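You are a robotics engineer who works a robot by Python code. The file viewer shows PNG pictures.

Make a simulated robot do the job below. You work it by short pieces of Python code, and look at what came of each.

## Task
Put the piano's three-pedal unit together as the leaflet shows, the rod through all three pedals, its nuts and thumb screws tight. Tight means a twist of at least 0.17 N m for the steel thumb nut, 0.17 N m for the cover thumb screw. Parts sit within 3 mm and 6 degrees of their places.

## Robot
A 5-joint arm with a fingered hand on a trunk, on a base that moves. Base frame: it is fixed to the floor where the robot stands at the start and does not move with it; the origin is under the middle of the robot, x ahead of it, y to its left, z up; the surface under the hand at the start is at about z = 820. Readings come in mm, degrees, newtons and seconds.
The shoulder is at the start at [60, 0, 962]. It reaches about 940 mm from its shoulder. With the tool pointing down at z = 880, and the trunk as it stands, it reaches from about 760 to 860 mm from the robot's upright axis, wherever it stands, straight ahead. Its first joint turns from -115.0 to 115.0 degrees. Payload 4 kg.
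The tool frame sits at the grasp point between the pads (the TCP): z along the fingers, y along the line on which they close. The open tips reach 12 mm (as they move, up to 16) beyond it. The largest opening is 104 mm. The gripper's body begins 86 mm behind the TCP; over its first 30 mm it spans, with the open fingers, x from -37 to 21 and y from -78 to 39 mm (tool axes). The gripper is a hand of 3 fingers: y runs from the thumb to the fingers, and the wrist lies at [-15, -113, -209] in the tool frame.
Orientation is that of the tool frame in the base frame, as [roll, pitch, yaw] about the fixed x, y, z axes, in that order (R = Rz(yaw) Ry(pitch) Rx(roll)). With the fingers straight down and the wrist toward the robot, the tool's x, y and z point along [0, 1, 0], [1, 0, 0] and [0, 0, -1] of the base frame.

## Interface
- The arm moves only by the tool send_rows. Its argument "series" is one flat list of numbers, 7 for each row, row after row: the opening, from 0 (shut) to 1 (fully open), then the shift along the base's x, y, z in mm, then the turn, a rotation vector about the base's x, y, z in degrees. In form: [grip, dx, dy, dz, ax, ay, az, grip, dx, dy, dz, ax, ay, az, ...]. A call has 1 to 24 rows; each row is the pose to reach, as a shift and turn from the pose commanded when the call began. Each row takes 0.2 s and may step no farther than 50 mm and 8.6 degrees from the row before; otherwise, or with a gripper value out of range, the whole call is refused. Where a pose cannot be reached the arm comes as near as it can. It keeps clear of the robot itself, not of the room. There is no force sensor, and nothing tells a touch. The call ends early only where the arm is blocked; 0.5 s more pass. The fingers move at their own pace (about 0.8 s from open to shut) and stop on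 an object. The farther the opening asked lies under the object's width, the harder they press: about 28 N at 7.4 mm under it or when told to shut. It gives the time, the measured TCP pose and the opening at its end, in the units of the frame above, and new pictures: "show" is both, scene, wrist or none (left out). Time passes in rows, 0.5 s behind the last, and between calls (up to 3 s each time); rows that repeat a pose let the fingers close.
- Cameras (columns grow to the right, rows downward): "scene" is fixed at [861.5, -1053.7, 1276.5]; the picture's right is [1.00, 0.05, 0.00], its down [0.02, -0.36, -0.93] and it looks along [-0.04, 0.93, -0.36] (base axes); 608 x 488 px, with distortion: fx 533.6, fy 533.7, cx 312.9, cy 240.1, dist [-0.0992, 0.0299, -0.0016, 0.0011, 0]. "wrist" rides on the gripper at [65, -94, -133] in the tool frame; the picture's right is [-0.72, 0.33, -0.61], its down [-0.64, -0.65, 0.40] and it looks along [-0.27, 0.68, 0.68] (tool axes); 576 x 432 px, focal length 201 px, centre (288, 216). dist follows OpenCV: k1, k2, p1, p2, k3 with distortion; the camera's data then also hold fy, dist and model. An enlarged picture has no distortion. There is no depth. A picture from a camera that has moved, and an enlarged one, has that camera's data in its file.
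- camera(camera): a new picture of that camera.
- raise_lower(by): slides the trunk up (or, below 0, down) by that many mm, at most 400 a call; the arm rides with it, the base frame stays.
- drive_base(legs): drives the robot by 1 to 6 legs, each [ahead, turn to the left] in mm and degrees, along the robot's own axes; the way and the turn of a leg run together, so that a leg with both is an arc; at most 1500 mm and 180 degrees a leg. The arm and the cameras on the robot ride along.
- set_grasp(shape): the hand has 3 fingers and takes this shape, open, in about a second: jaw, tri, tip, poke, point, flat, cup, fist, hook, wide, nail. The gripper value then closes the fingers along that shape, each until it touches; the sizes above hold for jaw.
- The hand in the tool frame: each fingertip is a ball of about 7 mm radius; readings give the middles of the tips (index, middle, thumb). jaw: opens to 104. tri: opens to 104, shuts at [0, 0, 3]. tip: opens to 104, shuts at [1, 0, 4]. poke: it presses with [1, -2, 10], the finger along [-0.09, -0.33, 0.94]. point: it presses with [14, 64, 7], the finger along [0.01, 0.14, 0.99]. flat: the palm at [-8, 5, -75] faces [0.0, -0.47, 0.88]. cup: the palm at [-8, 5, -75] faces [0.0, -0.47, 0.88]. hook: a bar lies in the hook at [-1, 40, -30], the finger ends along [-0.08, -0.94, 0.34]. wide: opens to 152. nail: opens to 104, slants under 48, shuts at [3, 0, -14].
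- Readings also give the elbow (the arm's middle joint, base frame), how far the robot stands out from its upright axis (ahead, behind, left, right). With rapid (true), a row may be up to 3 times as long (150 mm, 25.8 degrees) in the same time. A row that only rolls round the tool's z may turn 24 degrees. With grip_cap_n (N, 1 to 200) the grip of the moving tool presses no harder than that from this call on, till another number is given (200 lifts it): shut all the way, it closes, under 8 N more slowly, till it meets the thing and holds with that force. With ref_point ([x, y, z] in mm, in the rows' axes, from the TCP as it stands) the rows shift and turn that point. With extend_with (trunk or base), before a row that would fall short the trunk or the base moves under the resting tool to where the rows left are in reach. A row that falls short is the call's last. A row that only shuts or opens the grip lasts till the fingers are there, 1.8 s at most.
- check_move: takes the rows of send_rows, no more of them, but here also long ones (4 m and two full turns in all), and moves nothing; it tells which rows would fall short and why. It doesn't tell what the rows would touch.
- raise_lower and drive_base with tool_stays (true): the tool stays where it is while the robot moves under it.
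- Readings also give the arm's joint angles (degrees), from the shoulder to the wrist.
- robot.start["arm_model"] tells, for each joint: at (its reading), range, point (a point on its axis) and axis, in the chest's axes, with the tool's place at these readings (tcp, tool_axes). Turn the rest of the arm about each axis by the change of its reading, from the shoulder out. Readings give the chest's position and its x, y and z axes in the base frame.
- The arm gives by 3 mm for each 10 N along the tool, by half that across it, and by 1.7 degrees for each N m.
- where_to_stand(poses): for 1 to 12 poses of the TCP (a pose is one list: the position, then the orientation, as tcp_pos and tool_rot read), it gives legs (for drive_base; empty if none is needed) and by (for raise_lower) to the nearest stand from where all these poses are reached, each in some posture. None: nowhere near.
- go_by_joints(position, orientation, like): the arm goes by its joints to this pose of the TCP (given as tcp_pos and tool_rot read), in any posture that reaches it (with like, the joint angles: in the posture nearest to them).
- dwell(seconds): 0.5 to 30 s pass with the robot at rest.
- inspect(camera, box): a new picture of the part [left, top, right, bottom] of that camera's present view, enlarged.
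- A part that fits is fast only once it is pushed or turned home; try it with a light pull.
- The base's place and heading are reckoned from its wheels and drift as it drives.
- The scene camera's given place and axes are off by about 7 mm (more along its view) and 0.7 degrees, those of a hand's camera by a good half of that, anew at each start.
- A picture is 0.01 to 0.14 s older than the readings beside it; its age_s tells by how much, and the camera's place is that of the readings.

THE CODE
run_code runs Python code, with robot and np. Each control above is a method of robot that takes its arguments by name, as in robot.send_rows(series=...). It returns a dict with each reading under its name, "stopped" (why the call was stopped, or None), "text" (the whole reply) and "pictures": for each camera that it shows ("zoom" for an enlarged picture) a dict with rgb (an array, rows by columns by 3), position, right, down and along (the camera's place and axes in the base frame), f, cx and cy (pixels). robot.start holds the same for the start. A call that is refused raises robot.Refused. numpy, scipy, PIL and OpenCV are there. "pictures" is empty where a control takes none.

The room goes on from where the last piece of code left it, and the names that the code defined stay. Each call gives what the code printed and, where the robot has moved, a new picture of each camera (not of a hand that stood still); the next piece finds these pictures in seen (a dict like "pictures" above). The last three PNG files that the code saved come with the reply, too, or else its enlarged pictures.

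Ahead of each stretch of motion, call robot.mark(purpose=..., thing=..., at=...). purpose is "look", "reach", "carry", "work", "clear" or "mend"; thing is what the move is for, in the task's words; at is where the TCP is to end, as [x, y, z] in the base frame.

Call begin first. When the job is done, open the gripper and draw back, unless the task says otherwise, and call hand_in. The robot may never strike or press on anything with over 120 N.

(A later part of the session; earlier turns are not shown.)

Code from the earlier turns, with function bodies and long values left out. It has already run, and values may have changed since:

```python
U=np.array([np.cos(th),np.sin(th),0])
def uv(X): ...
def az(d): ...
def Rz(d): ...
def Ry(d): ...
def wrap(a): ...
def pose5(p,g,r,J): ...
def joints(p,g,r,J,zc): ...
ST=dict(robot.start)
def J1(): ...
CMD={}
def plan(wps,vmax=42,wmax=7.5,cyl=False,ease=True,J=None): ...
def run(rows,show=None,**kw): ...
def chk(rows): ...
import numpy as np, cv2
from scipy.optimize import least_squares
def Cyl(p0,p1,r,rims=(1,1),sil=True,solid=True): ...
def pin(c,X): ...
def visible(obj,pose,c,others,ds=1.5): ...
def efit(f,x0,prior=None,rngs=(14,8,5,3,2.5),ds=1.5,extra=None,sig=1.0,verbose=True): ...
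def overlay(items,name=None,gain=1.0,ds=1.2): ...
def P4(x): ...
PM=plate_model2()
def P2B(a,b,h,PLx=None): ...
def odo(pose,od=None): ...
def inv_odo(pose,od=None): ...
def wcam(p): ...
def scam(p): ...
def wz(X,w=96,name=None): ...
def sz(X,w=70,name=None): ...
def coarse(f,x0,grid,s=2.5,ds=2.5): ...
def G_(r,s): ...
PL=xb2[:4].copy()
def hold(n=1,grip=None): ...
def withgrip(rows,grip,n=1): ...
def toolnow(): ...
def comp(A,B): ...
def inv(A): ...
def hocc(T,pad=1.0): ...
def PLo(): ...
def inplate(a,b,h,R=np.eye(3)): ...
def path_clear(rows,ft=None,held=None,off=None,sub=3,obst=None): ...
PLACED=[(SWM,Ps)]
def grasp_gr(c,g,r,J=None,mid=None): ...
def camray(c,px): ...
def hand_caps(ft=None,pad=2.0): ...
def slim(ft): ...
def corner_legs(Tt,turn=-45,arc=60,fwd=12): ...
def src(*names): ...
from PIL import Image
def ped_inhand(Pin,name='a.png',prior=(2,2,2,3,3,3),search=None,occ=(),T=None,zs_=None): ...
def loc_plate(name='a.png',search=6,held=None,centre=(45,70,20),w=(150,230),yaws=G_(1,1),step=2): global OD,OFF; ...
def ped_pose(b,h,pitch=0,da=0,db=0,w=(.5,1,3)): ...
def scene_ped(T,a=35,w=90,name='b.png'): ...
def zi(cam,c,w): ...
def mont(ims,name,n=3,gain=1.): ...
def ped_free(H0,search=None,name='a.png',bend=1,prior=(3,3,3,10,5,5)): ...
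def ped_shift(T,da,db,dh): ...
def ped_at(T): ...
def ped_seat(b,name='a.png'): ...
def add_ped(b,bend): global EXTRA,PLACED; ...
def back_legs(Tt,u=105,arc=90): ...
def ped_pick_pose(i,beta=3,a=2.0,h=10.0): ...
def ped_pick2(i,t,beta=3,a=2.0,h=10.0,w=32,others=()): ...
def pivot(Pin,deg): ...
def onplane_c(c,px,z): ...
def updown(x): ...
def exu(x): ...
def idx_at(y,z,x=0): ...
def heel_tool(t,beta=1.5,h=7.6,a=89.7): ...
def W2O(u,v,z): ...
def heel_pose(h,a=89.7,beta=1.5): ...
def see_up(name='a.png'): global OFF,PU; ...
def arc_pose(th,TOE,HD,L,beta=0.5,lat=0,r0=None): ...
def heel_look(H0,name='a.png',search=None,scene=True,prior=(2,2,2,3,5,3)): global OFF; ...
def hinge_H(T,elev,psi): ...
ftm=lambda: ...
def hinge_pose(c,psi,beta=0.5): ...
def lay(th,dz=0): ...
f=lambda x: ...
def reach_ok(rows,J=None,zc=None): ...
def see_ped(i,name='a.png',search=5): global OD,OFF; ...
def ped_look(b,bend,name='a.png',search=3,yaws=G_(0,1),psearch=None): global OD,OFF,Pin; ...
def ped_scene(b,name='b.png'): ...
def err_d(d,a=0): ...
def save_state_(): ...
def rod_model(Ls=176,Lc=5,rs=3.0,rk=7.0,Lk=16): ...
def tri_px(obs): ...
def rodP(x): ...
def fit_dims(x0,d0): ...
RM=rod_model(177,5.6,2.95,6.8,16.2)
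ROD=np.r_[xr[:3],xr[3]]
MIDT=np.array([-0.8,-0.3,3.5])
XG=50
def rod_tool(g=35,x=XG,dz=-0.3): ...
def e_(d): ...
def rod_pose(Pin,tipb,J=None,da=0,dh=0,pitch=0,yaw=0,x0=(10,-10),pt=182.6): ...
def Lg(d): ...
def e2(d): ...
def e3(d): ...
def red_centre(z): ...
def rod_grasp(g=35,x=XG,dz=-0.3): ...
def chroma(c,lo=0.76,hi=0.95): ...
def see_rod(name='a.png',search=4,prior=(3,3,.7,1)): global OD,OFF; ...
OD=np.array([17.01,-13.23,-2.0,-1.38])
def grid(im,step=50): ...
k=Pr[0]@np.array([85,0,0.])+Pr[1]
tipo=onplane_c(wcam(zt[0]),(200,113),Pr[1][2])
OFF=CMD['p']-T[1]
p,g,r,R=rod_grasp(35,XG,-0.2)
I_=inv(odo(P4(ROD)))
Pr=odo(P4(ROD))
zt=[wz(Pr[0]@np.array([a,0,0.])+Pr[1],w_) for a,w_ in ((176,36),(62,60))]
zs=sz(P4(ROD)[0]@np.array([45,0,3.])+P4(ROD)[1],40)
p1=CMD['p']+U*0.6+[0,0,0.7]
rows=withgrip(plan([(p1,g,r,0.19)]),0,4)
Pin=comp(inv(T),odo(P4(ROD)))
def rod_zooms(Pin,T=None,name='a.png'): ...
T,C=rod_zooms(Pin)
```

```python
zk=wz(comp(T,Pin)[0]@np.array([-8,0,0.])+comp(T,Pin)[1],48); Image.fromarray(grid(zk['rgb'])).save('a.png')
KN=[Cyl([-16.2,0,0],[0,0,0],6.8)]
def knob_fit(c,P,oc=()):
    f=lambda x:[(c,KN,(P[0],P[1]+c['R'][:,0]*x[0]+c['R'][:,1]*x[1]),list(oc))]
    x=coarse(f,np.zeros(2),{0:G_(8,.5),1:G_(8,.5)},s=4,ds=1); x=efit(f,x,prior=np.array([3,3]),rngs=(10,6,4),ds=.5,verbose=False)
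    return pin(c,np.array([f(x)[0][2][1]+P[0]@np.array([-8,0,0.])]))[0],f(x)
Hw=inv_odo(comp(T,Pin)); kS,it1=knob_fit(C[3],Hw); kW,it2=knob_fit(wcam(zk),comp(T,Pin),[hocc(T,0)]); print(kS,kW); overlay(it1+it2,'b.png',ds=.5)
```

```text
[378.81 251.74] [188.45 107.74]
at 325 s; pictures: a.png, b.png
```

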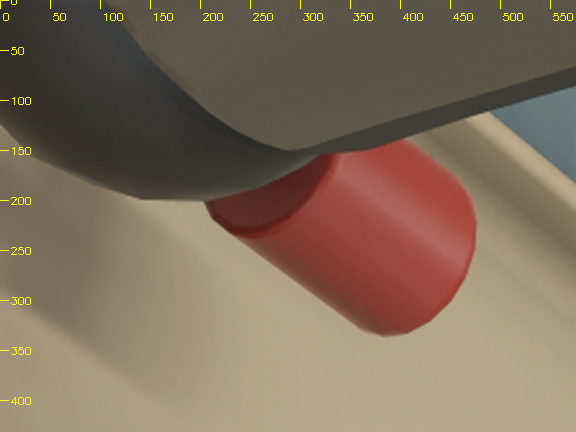

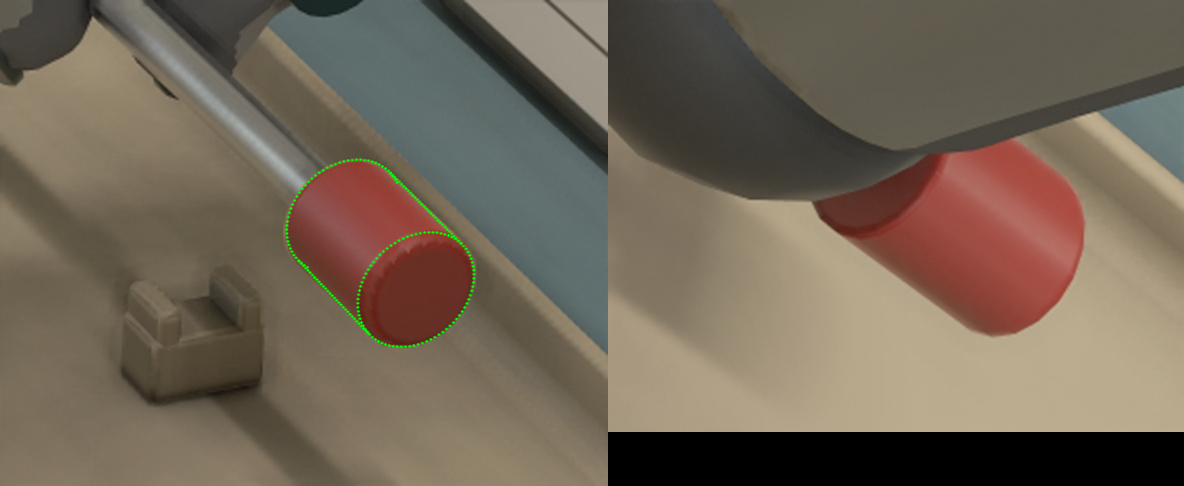

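```python
kW,it2=knob_fit(wcam(zk),comp(T,Pin)); print(kW); overlay(it2,'b.png',ds=.5)
def rod_solve(T,Pin,wpts,spts,soff=1.0,wline=()):
    """wpts/spts: (camera,pixel,x along the rod)"""
    def P(x): return comp(Pin,(Rz(x[3])@Ry(x[4]),np.array([x[0]+53,x[1],x[2]])-Rz(x[3])@Ry(x[4])@np.array([53.,0,0])))
    def dist(c,px,X): o,d=camray(c,px); v=X-o; v=v-d*(v@d); return v
    def res(x):
        H=comp(T,P(x)); Hw=inv_odo(H); r=[]
        for c,px,a in wpts: r+=list(dist(c,px,H[0]@np.array([a,0,0.])+H[1])/0.2)
        for c,px,a in spts: r+=list(dist(c,px,Hw[0]@np.array([a,0,0.])+Hw[1]+x[5:8])/0.25)
        Q=P(x); s=-Q[1][0]/Q[0][0,0]; m=Q[1]+s*Q[0][:,0]
        return np.r_[r,(m[1]+1.0)/1.0,(m[2]-3)/2.5,x[5:8]/soff]
    s=least_squares(res,np.zeros(8)); Q=P(s.x); print('change',s.x[:5],'scene off',s.x[5:],'cost',round(s.cost,2),'dir',Q[0][:,0].round(3),'origin',Q[1]); return Q
Pin=rod_solve(T,Pin,[(C[0],(140,131),182.6),(wcam(zk),kW,-8)],[(C[2],(267,203),182.6),(C[3],kS,-8)],soff=1.5)
XG=53
for tb_ in (-100,-60,-30,0,25):
    p,g,r,er=rod_pose(Pin,tb_); print(tb_,uv(p).round(),round(g,1),round(r,1),er,joints(p,g,r,J1(),892)[4])
```

```text
[335.13 196.6 ]
change [-2.09  0.34  3.9   2.66 -1.56] scene off [ 2.28 -1.53 -1.01] cost 12.72 dir [ 1.   -0.04 -0.01] origin [-55.09   0.86   0.37]
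-100 [ 748. -498.  854.] -13.7 10.3 [-0.    0.02] 675.2590815657719
-60 [ 747. -458.  855.] -9.7 14.2 [-0.    0.01] 669.2016039408979
-30 [ 746. -428.  855.] -8.0 16.9 [-0.    0.01] 670.4396712000032
0 [ 745. -398.  855.] -6.9 19.6 [-0.    0.01] 674.7813407496
25 [ 744. -373.  855.] -6.2 21.8 [-0.  0.] 680.213956200907
at 325 s; pictures: b.png
```

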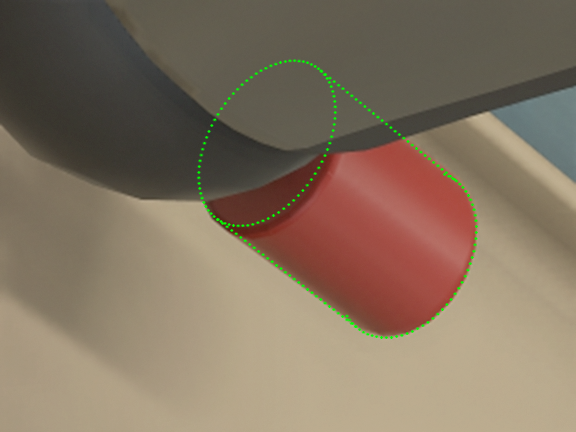

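```python
def rod_pose_g(Pin,tipb,g,da=0,dh=0,yaw=0,pt=182.6):
    """tip on the axis, heading along b, wrist lean g given"""
    X=inplate(89.5+da,tipb-(182.6-pt),29.9+dh)[1]; q=Pin[0]@np.array([pt,0,0])+Pin[1]; J=J1(); r=CMD['r']; p=CMD['p'].copy(); hd=az(PLo()[0][:,1])+yaw
    for k in range(25):
        R,phi=pose5(p,g,r,J); p=X-R@q; r+=wrap(az(R@Pin[0][:,0])-hd)*0.8
    R,phi=pose5(p,g,r,J); return p,g,r,np.degrees(np.arcsin((R@Pin[0][:,0])[2]))
rodpts=np.array([[a,y,z] for a in np.arange(-16,183,4.) for y,z in (((0,0),) if a>0 else ((0,-4),(4,0),(-4,0)))])
OFF=CMD['p']-T[1]
p,g,r,pit=rod_pose_g(Pin,-103,-4); print(p,g,r,pit)
rows=plan([((p+OFF+CMD['p'])/2+[0,0,14],16,5,0),(p+OFF,g,r,0)],vmax=24,wmax=6); print(len(rows),chk(rows),path_clear(rows,held=(Pin,rodpts)))
run(rows); print(ST['fingertips'])
T=loc_plate('b.png',8,held=RM,centre=(80,-70,25),w=(130,220),step=2)
T,C=rod_zooms(Pin)
```

```text
[ 878.76 -195.05  851.23] -4 10.174015523705325 1.5446957870828444
8 ['every row is in reach'] 99/c-1/93 99/c-1/79 99/c-1/67 99/c-1/57 99/c-1/49 99/c-1/38 88/c0/24 81/c0/17
t 326.5 tcp [ 879.  -195.3  853.4] err [-0.88  0.15  1.01] rot err [ 0.15 -0.09 -0.07] w 0.6 q [12.5, 42.1, 0.0, 59.2, 0.0, 82.5, 10.2] chest [367.4, -549.6, 892.2]
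[[9.3, 6.6, 4.7], [-8.1, 6.3, 4.0], [0.1, -9.2, 2.5]]
fit [(213, 0.32), (294, 0.31)] sd [0.13 0.1  0.15 0.06]
OD [ 17.17 -12.29  -0.42  -2.04] [ 0.16  0.94  1.58 -0.66]
OFF [1.19 0.29 0.22]
at 327 s; pictures: scene, wrist, b.png, a.png
```

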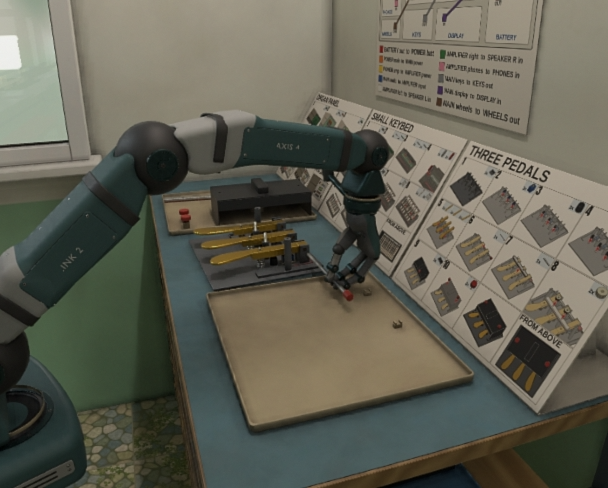

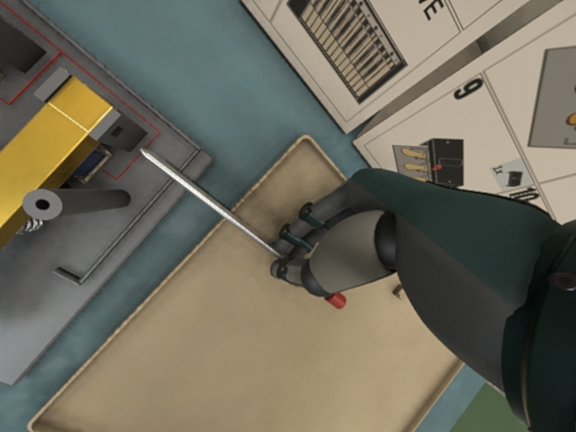

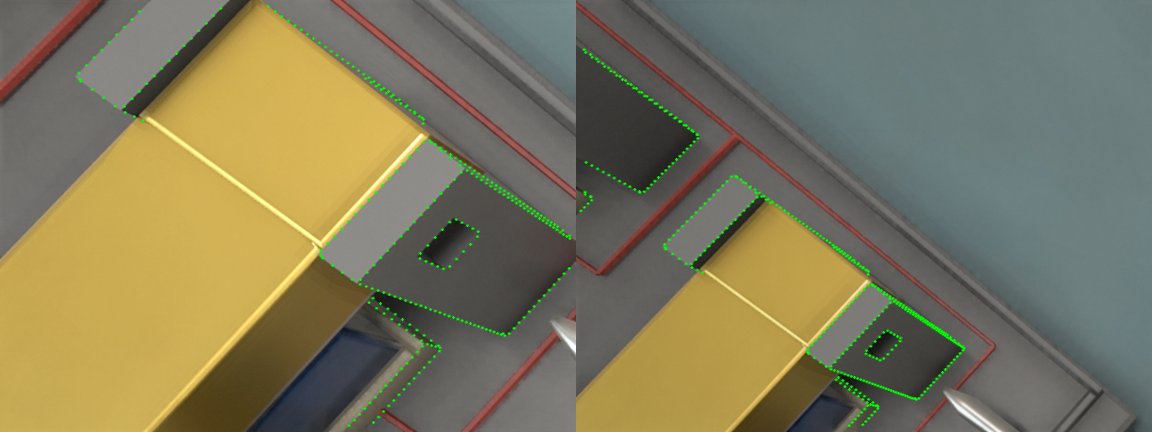

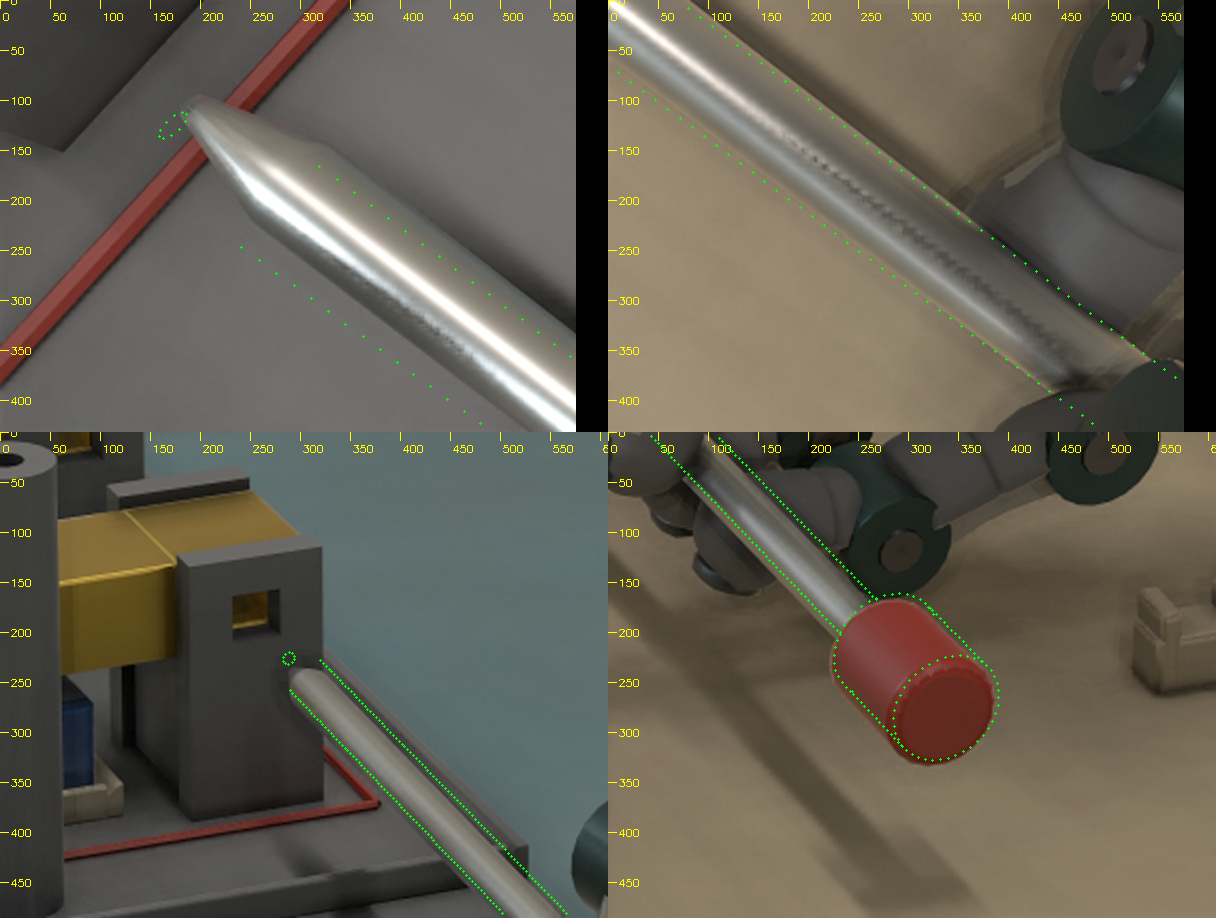

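```python
def stretch(im,lo=1,hi=99):
    a,b=np.percentile(im,[lo,hi]); return np.clip((im.astype(float)-a)/(b-a)*255,0,255).astype(np.uint8)
H=comp(T,Pin); Hw=inv_odo(H)
zs=sz(Hw[0]@np.array([182,0,0.])+Hw[1],12); cS=scam(zs); zw=wz(H[0]@np.array([184,0,0.])+H[1],60); cW=wcam(zw)
def draw(c,items,im=None):
    im=grid(stretch(c['rgb'])) if im is None else im
    for obj,P,col in items:
        Q,_,ok=visible(obj,P,c,[],1.0)
        for u,v in pin(c,Q[ok]@P[0].T+P[1]): cv2.circle(im,(int(round(u)),int(round(v))),1,col,-1)
    return im
a=draw(cS,[(PM,P4(PL),(0,255,0))]); b=draw(cW,[(PM,PLo(),(0,255,0))])
M=np.zeros((486,1184,3),np.uint8); M[:,:608]=a[:486]; M[:432,608:]=b; Image.fromarray(M).save('a.png')
```

```text
at 327 s; pictures: a.png
```

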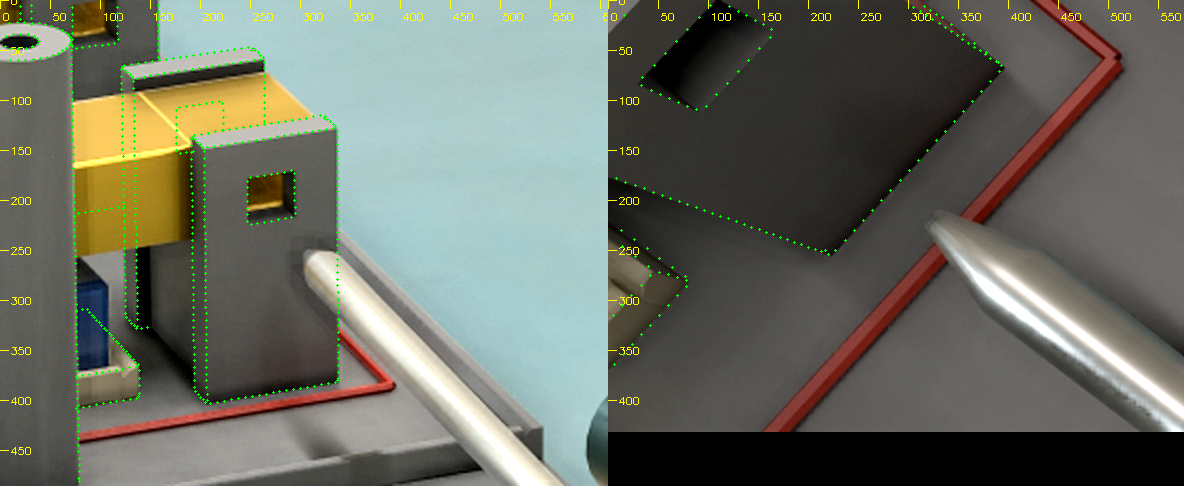

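```python
def mag(c,px,half=40,k=8):
    x0,y0=int(px[0])-half,int(px[1])-half; im=stretch(c['rgb'][y0:y0+2*half,x0:x0+2*half],0.5,85); im=cv2.resize(im,None,fx=k,fy=k,interpolation=cv2.INTER_CUBIC)
    for i in range(0,2*half):
        if (x0+i)%10==0: cv2.line(im,(i*k+k//2,0),(i*k+k//2,10),(255,0,255),1); cv2.putText(im,str(x0+i),(i*k+6,24),0,.4,(255,0,255))
        if (y0+i)%10==0: cv2.line(im,(0,i*k+k//2),(10,i*k+k//2),(255,0,255),1); cv2.putText(im,str(y0+i),(12,i*k+8),0,.4,(255,0,255))
    return im
Image.fromarray(np.hstack([mag(cS,(312,256)),mag(cW,(335,225))])).save('a.png')
```

```text
at 327 s; pictures: a.png
```

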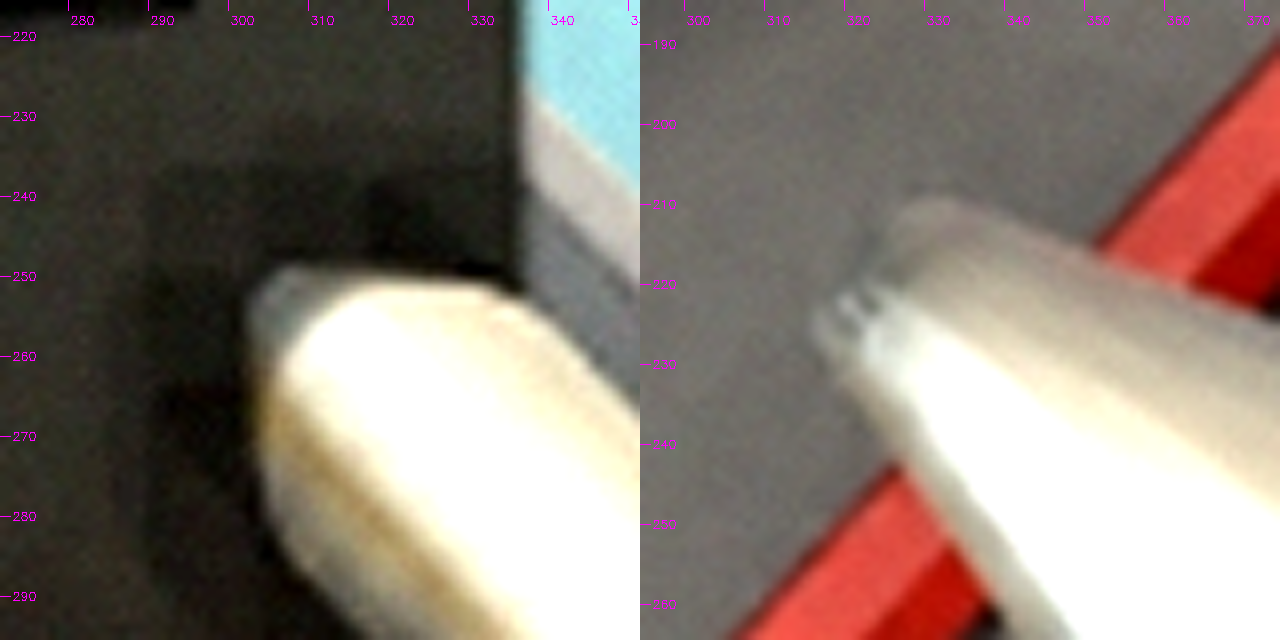

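```python
def toplate(X): I_=inv(P4(PL)); return I_[0]@X+I_[1]
def wworld(c): d=dict(c); Rw,tw=inv_odo((c['R'],c['o'])); d.update(R=Rw,o=tw); return d
tipP=toplate(tri_px([(cS,(308.5,255)),(wworld(cW),(324.5,218))])); print('tip',tipP)
zk=wz(H[0]@np.array([-8,0,0.])+H[1],48); kW,it2=knob_fit(wcam(zk),H); kS,it1=knob_fit(C[3],Hw); overlay(it1+it2,'b.png',ds=.5)
knP=toplate(tri_px([(C[3],kS),(wworld(wcam(zk)),kW)])); print('knob',knP,np.linalg.norm(tipP-knP))
def rod_set(T,tipP,knP):
    d=tipP-knP; d/=np.linalg.norm(d); R=Rz(az(d))@Ry(-np.degrees(np.arcsin(d[2]))); Hh=comp(PLo(),(R,tipP-d*182.6)); Q=comp(inv(T),Hh); print('dir in tool',Q[0][:,0].round(3),'at fingers',Q[1]+Q[0][:,0]*(-Q[1][0]/Q[0][0,0]),'yaw',az(d)-90,'pitch',np.degrees(np.arcsin(d[2]))); return Q
Pin=rod_set(T,tipP,knP)
for tb_ in (-90,-60,-30,0,25):
    p,g,r,er=rod_pose(Pin,tb_); print(tb_,uv(p).round(),round(g,1),round(r,1),er,joints(p,g,r,J1(),892)[4])
```

```text
tip [  89.66 -102.25   26.48]
knob [  89.14 -294.42   23.88] 192.17956854283395
dir in tool [ 1.   -0.03 -0.01] at fingers [ 0.   -1.02  0.58] yaw -0.15675634740557598 pitch 0.7770699650363897
-90 [ 748. -489.  857.] -7.6 11.3 [-0.    0.01] 656.8948753091788
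-60 [ 747. -459.  857.] -6.0 14.1 [-0.    0.01] 657.2878757459597
-30 [ 747. -429.  857.] -5.0 16.9 [-0.    0.01] 660.9766976657648
0 [ 746. -399.  857.] -4.3 19.6 [-0.  0.] 667.052443911258
25 [ 746. -374.  857.] -3.9 21.7 [-0.  0.] 673.5929572972408
at 327 s; pictures: b.png
```

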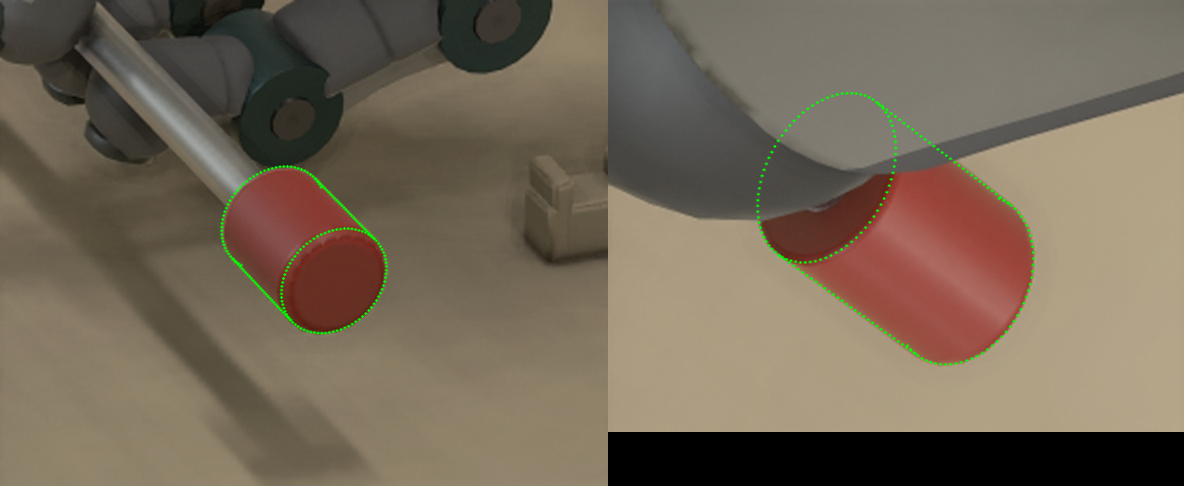

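```python
p,g,r,er=rod_pose(Pin,-91.0); run(plan([(p+OFF,g,r,0)],vmax=5,wmax=2))
def rod_look(name='a.png',x_tip=182.6):
    global OD,OFF
    T=toolnow(); OFF=CMD['p']-T[1]; H=comp(T,Pin); oc=[hocc(T,1.5),(RM,H)]
    zs_=[wz(inplate(80,-80,25)[1],130),wz(inplate(70,-70,20)[1],260)]
    f=lambda x:[(wcam(z),PM,odo(P4(PL),x),oc+[(pm,odo(pp,x)) for pm,pp in PLACED]) for z in zs_]
    x=coarse(f,OD,{0:G_(2,1),1:G_(2,1),2:G_(1,1)},s=2); x=efit(f,x,prior=np.array([5,5,2,.3]),rngs=(8,5,3,2.5)); print('OD',x,x-OD,'OFF',OFF); OD=x
    Hw=inv_odo(H); zs=sz(Hw[0]@np.array([182,0,0.])+Hw[1],12); cS=scam(zs); cW=wcam(wz(H[0]@np.array([184,0,0.])+H[1],60))
    pS=pin(cS,np.array([Hw[0]@np.array([182.6,0,0.])+Hw[1]]))[0]; pW=pin(cW,np.array([H[0]@np.array([182.6,0,0.])+H[1]]))[0]; print('expected px',pS,pW)
    a=draw(cS,[(PM,P4(PL),(0,255,0))]); b=draw(cW,[(PM,PLo(),(0,255,0))])
    M=np.zeros((486+640,1280,3),np.uint8); M[:486,:608]=a[:486]; M[:432,640:1216]=b; M[486:,:640]=mag(cS,pS); M[486:,640:]=mag(cW,pW); Image.fromarray(M).save(name)
    zk=wz(H[0]@np.array([-8,0,0.])+H[1],48); zk2=sz(Hw[0]@np.array([-8,0,0.])+Hw[1],30); kW,_=knob_fit(wcam(zk),H); kS,_=knob_fit(scam(zk2),Hw)
    kn=toplate(tri_px([(scam(zk2),kS),(wworld(wcam(zk)),kW)])); print('knob',kn,'tip expected',toplate(Hw[0]@np.array([182.6,0,0.])+Hw[1]))
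    return T,cS,cW,kn
T,cS,cW,knP=rod_look()
```

```text
t 327.7 tcp [ 874.4 -185.3  856.8] err [-1.39 -0.32 -0.65] rot err [ 0.04 -0.13 -0.25] w 0.6 q [11.4, 46.6, 0.0, 51.4, 0.0, 89.7, 11.3] chest [367.7, -549.5, 892.2]
fit [(226, 0.36), (518, 0.34)] sd [0.11 0.06 0.12 0.05]
OD [ 17.08 -12.54  -1.92  -2.08] [-0.09 -0.26 -1.49 -0.04] OFF [ 0.79 -0.    2.09]
expected px [297.92 240.21] [306.34 227.37]
knob [  89.81 -282.79   29.45] tip expected [ 90.62 -90.61  29.49]
at 328 s; pictures: scene, wrist, a.png
```

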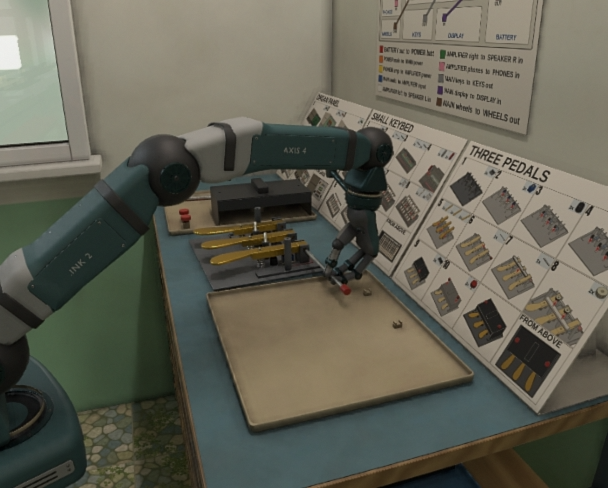

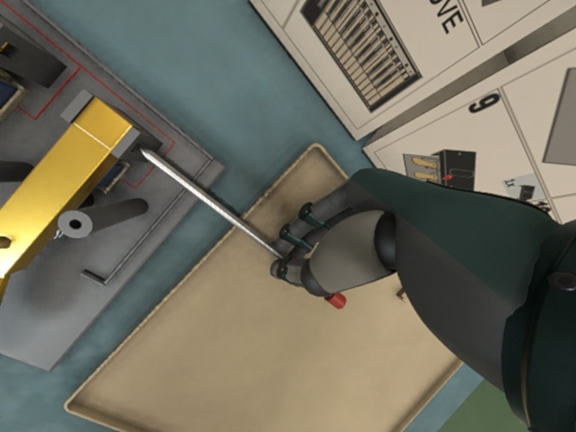

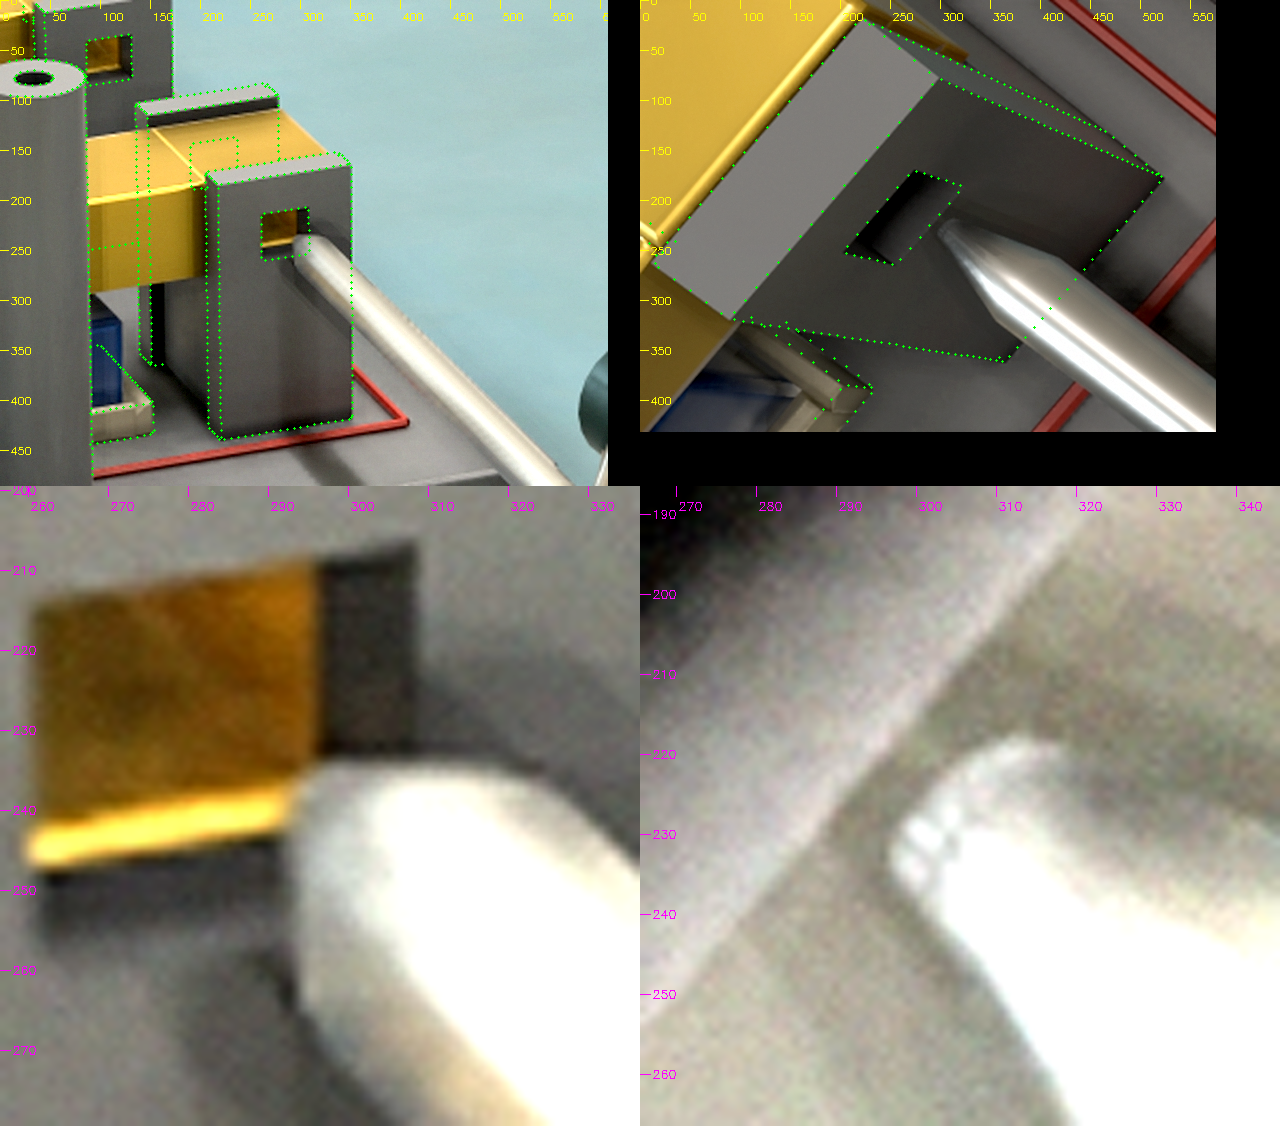

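```python
robot.mark(purpose='work',thing='rod',at=[float(x) for x in inplate(89.5,-110,30)[1]])
def rod_wp(tb_,**k):
    p,g,r,er=rod_pose(Pin,tb_,x0=(CMD['g'],CMD['r']),**k); return (p+OFF,g,r,0)
rows=plan([rod_wp(-90.3),rod_wp(-84),rod_wp(-76)],vmax=3.5); print(len(rows)); run(rows)
def rod_state(name='a.png',bc=-60):
    global OD,OFF
    T=toolnow(); OFF=CMD['p']-T[1]; H=comp(T,Pin); oc=[hocc(T,1.5),(RM,H)]
    zs_=[wz(inplate(80,-80,25)[1],130),wz(inplate(70,bc,20)[1],280)]
    f=lambda x:[(wcam(z),PM,odo(P4(PL),x),oc+[(pm,odo(pp,x)) for pm,pp in PLACED]) for z in zs_]
    x=coarse(f,OD,{0:G_(3,1),1:G_(3,1),2:G_(1,1)},s=2); x=efit(f,x,prior=np.array([5,5,2,.3]),rngs=(8,5,3,2.5)); print('OD',x,x-OD,'OFF',OFF); OD=x
    zc=sz(P2B(80,-40,25),80); cc_=scam(zc); Hw=inv_odo(H); hc=(hand_caps(None,2),inv_odo(T))
    g_=lambda y:[(cc_,PM,P4(PL+np.r_[y[0],y[1],0,y[2]]),[hc,(RM,Hw)]+PLACED)]
    y=efit(g_,np.zeros(3),prior=np.array([3,3,1]),rngs=(10,6,4,2.5)); print('plate moved (scene)',y)
    zk=wz(H[0]@np.array([-8,0,0.])+H[1],48); kW,it=knob_fit(wcam(zk),H); print('knob in hand px shift',kW-pin(wcam(zk),np.array([H[0]@np.array([-8,0,0.])+H[1]]))[0])
    Hp=comp(inv(PLo()),H); print('tip by hand',Hp[0]@[182.6,0,0]+Hp[1],'grasp',Hp[0]@[53,0,0]+Hp[1])
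    overlay(f(x)[1:]+g_(y)+it,name); return T
T=rod_state()
```

```text
6
t 329.3 tcp [ 869.2 -171.   856.5] err [-0.43  0.72 -1.38] rot err [-0.07  0.14  0.01] w 0.7 q [10.1, 46.1, 0.0, 51.9, 0.0, 88.9, 12.6] chest [367.5, -549.5, 892.2]
fit [(245, 0.37), (645, 0.32)] sd [0.09 0.04 0.1  0.04]
OD [ 16.87 -12.46  -1.13  -2.11] [-0.21  0.09  0.79 -0.02] OFF [ 1.52 -0.13  0.69]
fit [(813, 0.31)] sd [0.03 0.1  0.03]
plate moved (scene) [-0.09  0.   -0.02]
knob in hand px shift [16.66 24.19]
tip by hand [ 89.36 -75.73  30.55] grasp [  89.05 -205.33   30.52]
at 329 s; pictures: scene, wrist, a.png
```

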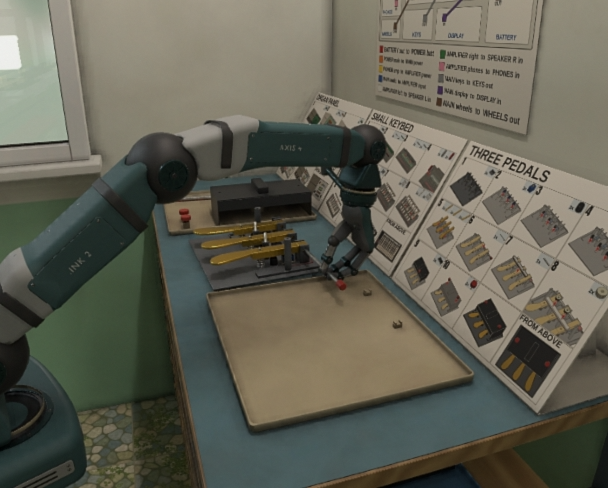

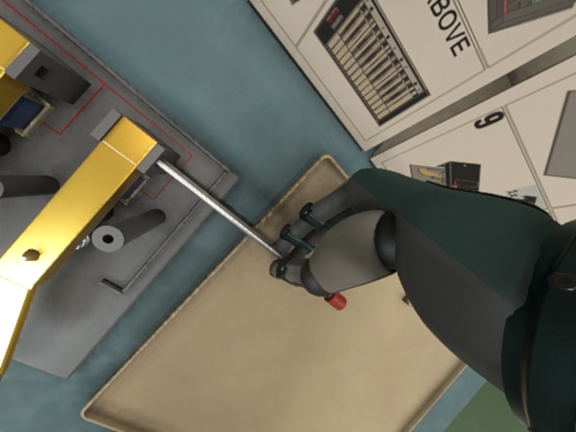

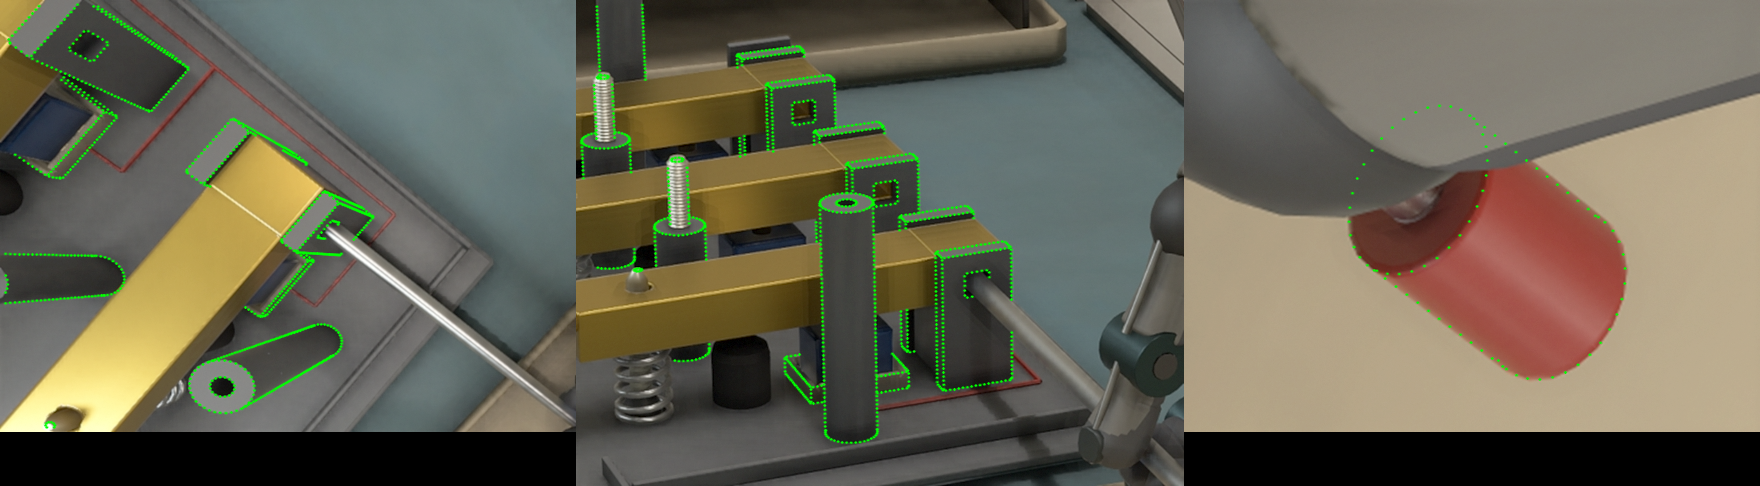

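```python
rows=plan([rod_wp(b_,dh=-0.3) for b_ in (-62,-48,-34,-20)],vmax=7); print(len(rows)); run(rows)
T=rod_state()
H=comp(T,Pin); Hw=inv_odo(H); cW=wcam(wz(H[0]@np.array([180,0,0.])+H[1],60)); cS=scam(sz(Hw[0]@np.array([182,0,0.])+Hw[1],12))
a=draw(cS,[(PM,P4(PL),(0,255,0)),(RM,Hw,(255,0,255))]); b=draw(cW,[(PM,PLo(),(0,255,0)),(RM,H,(255,0,255))])
M=np.zeros((486,1184,3),np.uint8); M[:,:608]=a[:486]; M[:432,608:]=b; Image.fromarray(M).save('b.png')
```

```text
10
t 331.5 tcp [ 849.1 -119.5  858.1] err [0.06 0.42 1.1 ] rot err [ 0.2  -0.08  0.26] w 0.0 q [4.9, 47.8, 0.0, 48.6, 0.0, 88.1, 17.6] chest [367.3, -549.6, 892.2]
fit [(229, 0.65), (688, 0.44)] sd [0.1  0.03 0.12 0.04]
OD [ 16.54 -10.99  -0.35  -2.02] [-0.32  1.46  0.78  0.09] OFF [ 0.99 -2.13  0.76]
fit [(786, 0.31)] sd [0.03 0.1  0.03]
plate moved (scene) [-0.1  -0.01 -0.02]
knob in hand px shift [20.58  7.36]
tip by hand [ 90.25 -19.96  29.03] grasp [  90.51 -149.56   28.74]
at 332 s; pictures: scene, wrist, a.png, b.png
```

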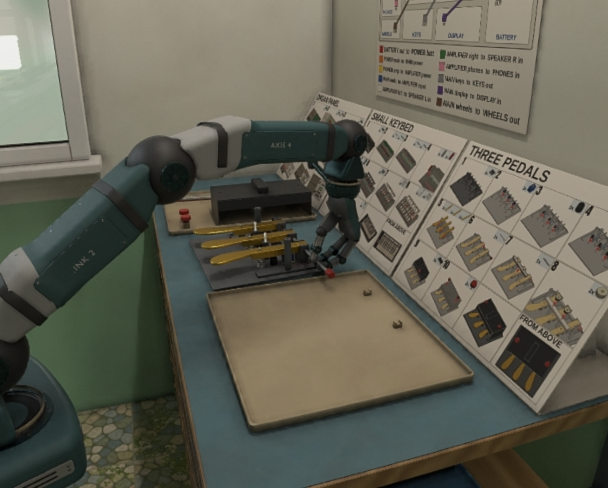

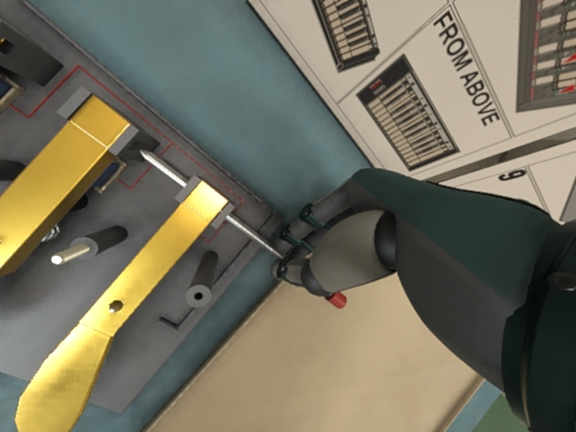

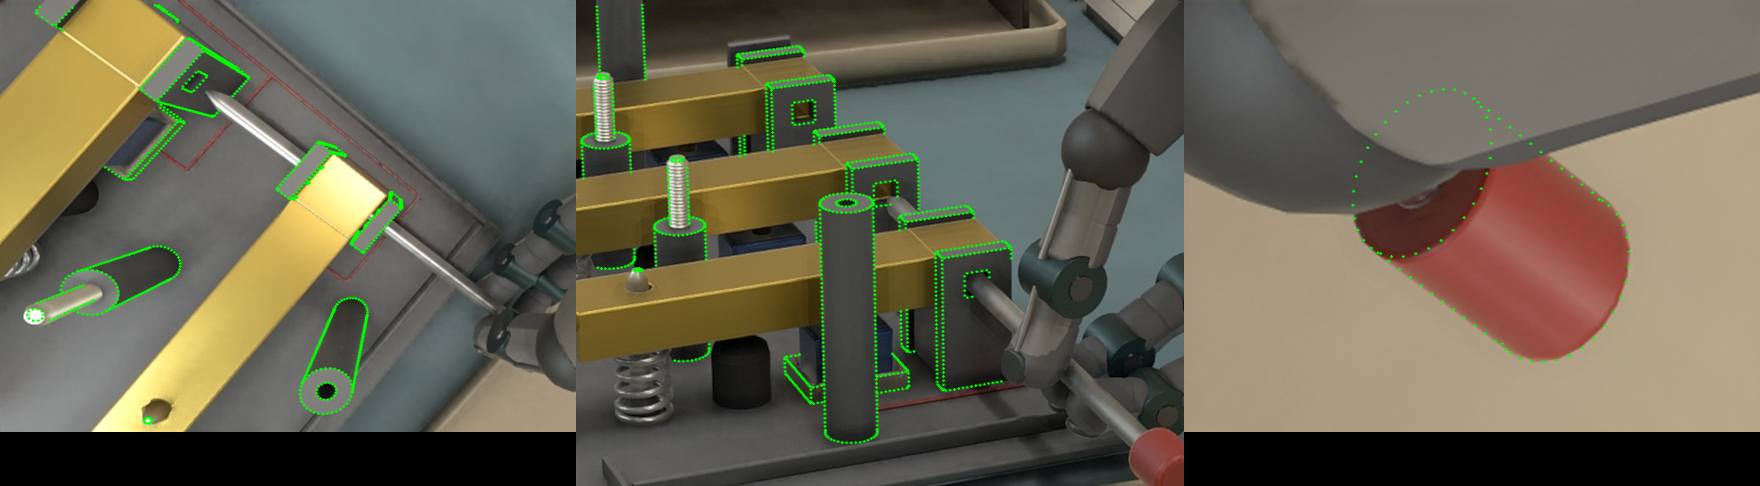

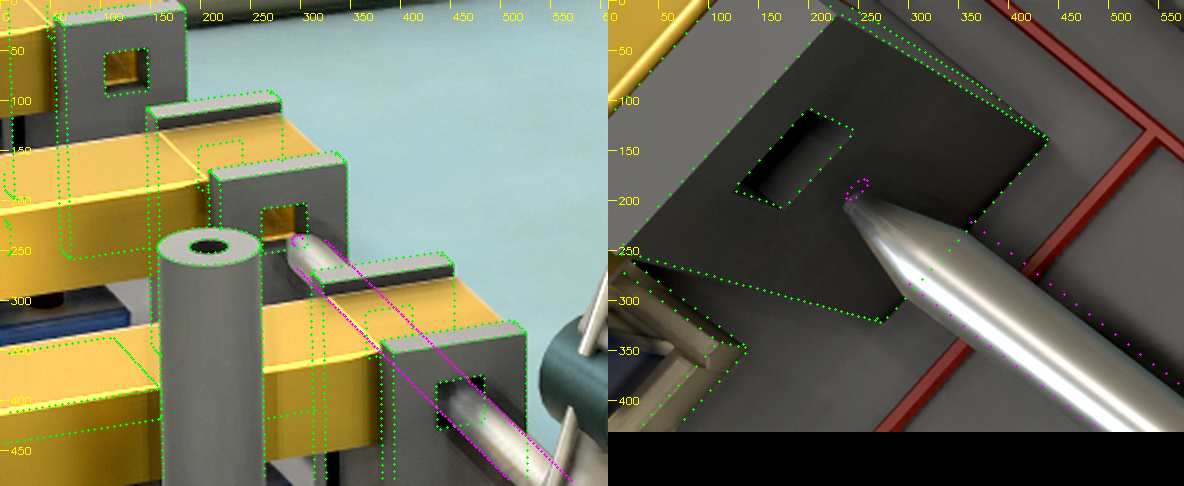

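```python
rows=plan([rod_wp(b_,dh=0.1) for b_ in (-14,-8,5,18)],vmax=5); print(len(rows),path_clear(rows)); run(rows)
T=rod_state(bc=-20)
```

```text
9 12/c30 12/c30 12/c30 12/c30 12/c30 12/c30 12/c0 8/c0 6/c0
t 333.7 tcp [832.7 -84.9 858.5] err [-1.05  0.27  0.23] rot err [-0.07  0.04 -0.1 ] w 0.0 q [1.6, 50.2, 0.0, 44.1, 0.0, 89.8, 21.4] chest [367.3, -549.6, 892.2]
fit [(274, 0.26), (870, 0.41)] sd [0.07 0.03 0.1  0.03]
OD [ 15.47 -11.77   0.75  -1.94] [-1.08 -0.78  1.1   0.08] OFF [ 2.75 -1.17 -0.45]
fit [(752, 0.35)] sd [0.04 0.11 0.03]
plate moved (scene) [-0.09  0.01 -0.01]
knob in hand px shift [26.07 16.56]
tip by hand [89.68 17.96 30.2 ] grasp [  88.87 -111.63   30.11]
at 334 s; pictures: scene, wrist, a.png
```

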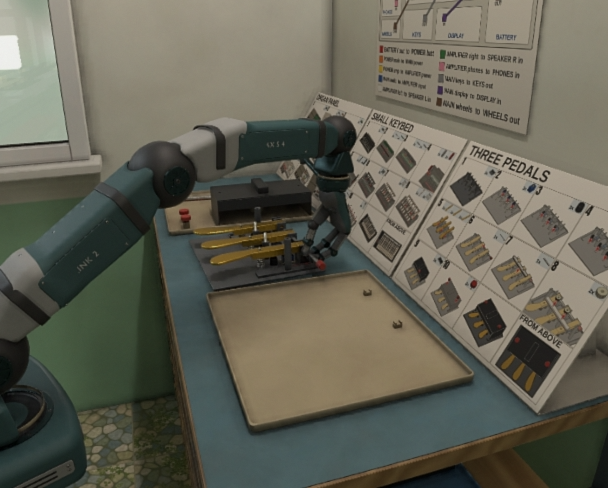

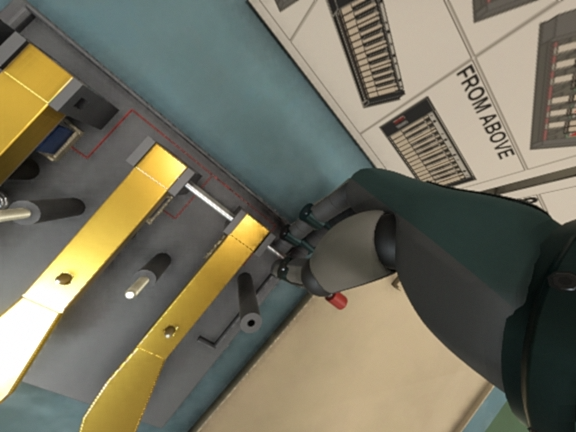

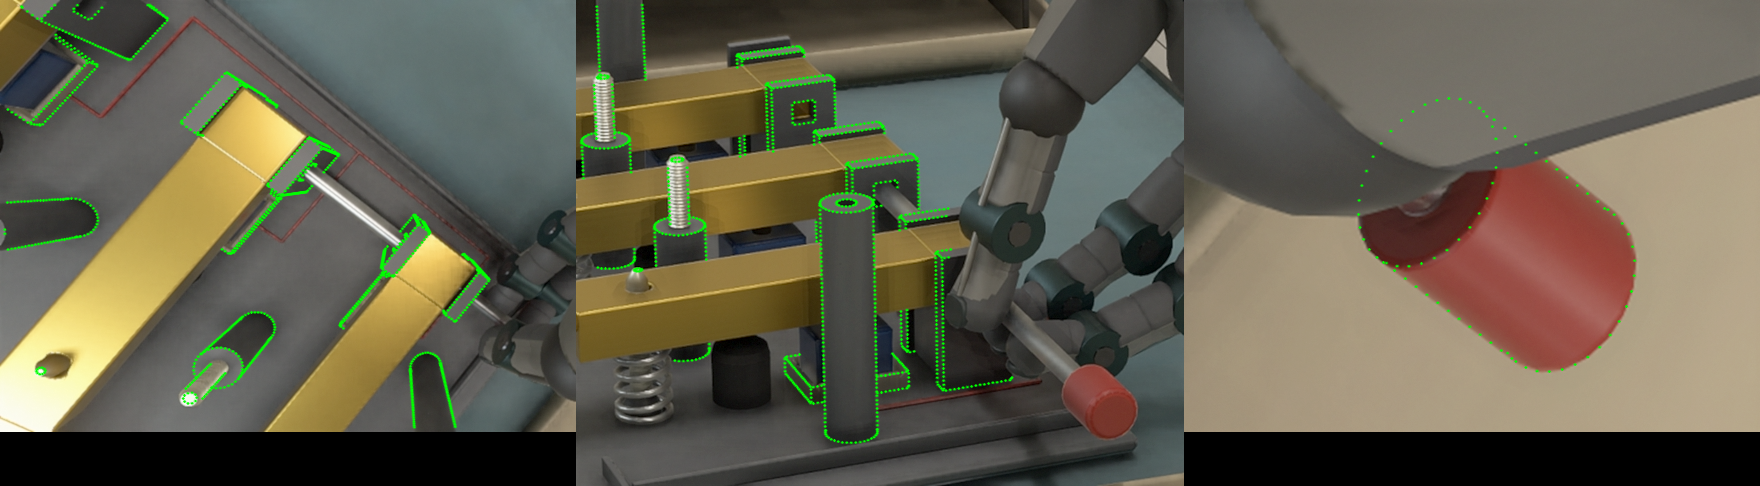

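```python
def knob_scene(b0,name=None):
    P=comp(P4(PL),(Rz(90),np.array([89.5,b0,29.5]))); c=scam(sz(P[1],30)); oc=[(PM,P4(PL)),(hand_caps(None,1),inv_odo(toolnow()))]
    f=lambda x:[(c,KN,(P[0],P[1]+P[0]@np.array([x[0],x[1],x[2]])),oc)]
    x=coarse(f,np.zeros(3),{0:G_(9,.5)},s=3,ds=1); x=efit(f,x,prior=np.array([10,.25,.25]),rngs=(8,5,3),ds=.5)
    if name: overlay(f(x),name,ds=.6)
    print('knob face b',round(b0+x[0],2),x); return b0+x[0]
bk=knob_scene(-166,'a.png')
IDX=np.array([8.3,6.8,3.9])
def push_pose(b,g=0,tipv=IDX,dh=0):
    c=inplate(89.5,b,29.6+dh)[1]; r=CMD['r']; hd=az(PLo()[0][:,1])
    for k in range(12): p,R=grasp_gr(c,g,r,mid=tipv); r+=wrap(az(R[:,0])-hd)*0.9
    return p+OFF,g,r
ftc=np.array([[8.3,6.8,3.9],[-8.5,6.6,4.2],[0,-8.2,2.8]]); fto=np.array([[8.3,19,4],[-9,19,4],[0,-19.8,2.8]])
M0_=np.array([0,-0.4,3.5]); bs=bk-16.2-7.2-3.5
w1=push_pose(-114,0,M0_); w2=push_pose(bk-8,0,M0_); w3=push_pose(bs-8.3,0,M0_); w4=push_pose(bs,0)
rows=withgrip(hold(1,0.235),0.235,0)+plan([w1+(0.235,),w2+(0.235,),w3+(0.235,)],vmax=26)
rows=[(0.235,)+q[1:] for q in rows]
print(path_clear(rows,ft=fto),chk(rows))
```

```text
fit [(195, 1.13)] sd [0.39 0.16 0.19]
knob face b -163.87 [ 2.13 -0.45  0.42]
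5/c30 5/c30 7/c30 8/c30 17/c30 33/c0 46/c0 ['every row is in reach']
at 334 s; pictures: scene, wrist, a.png
```

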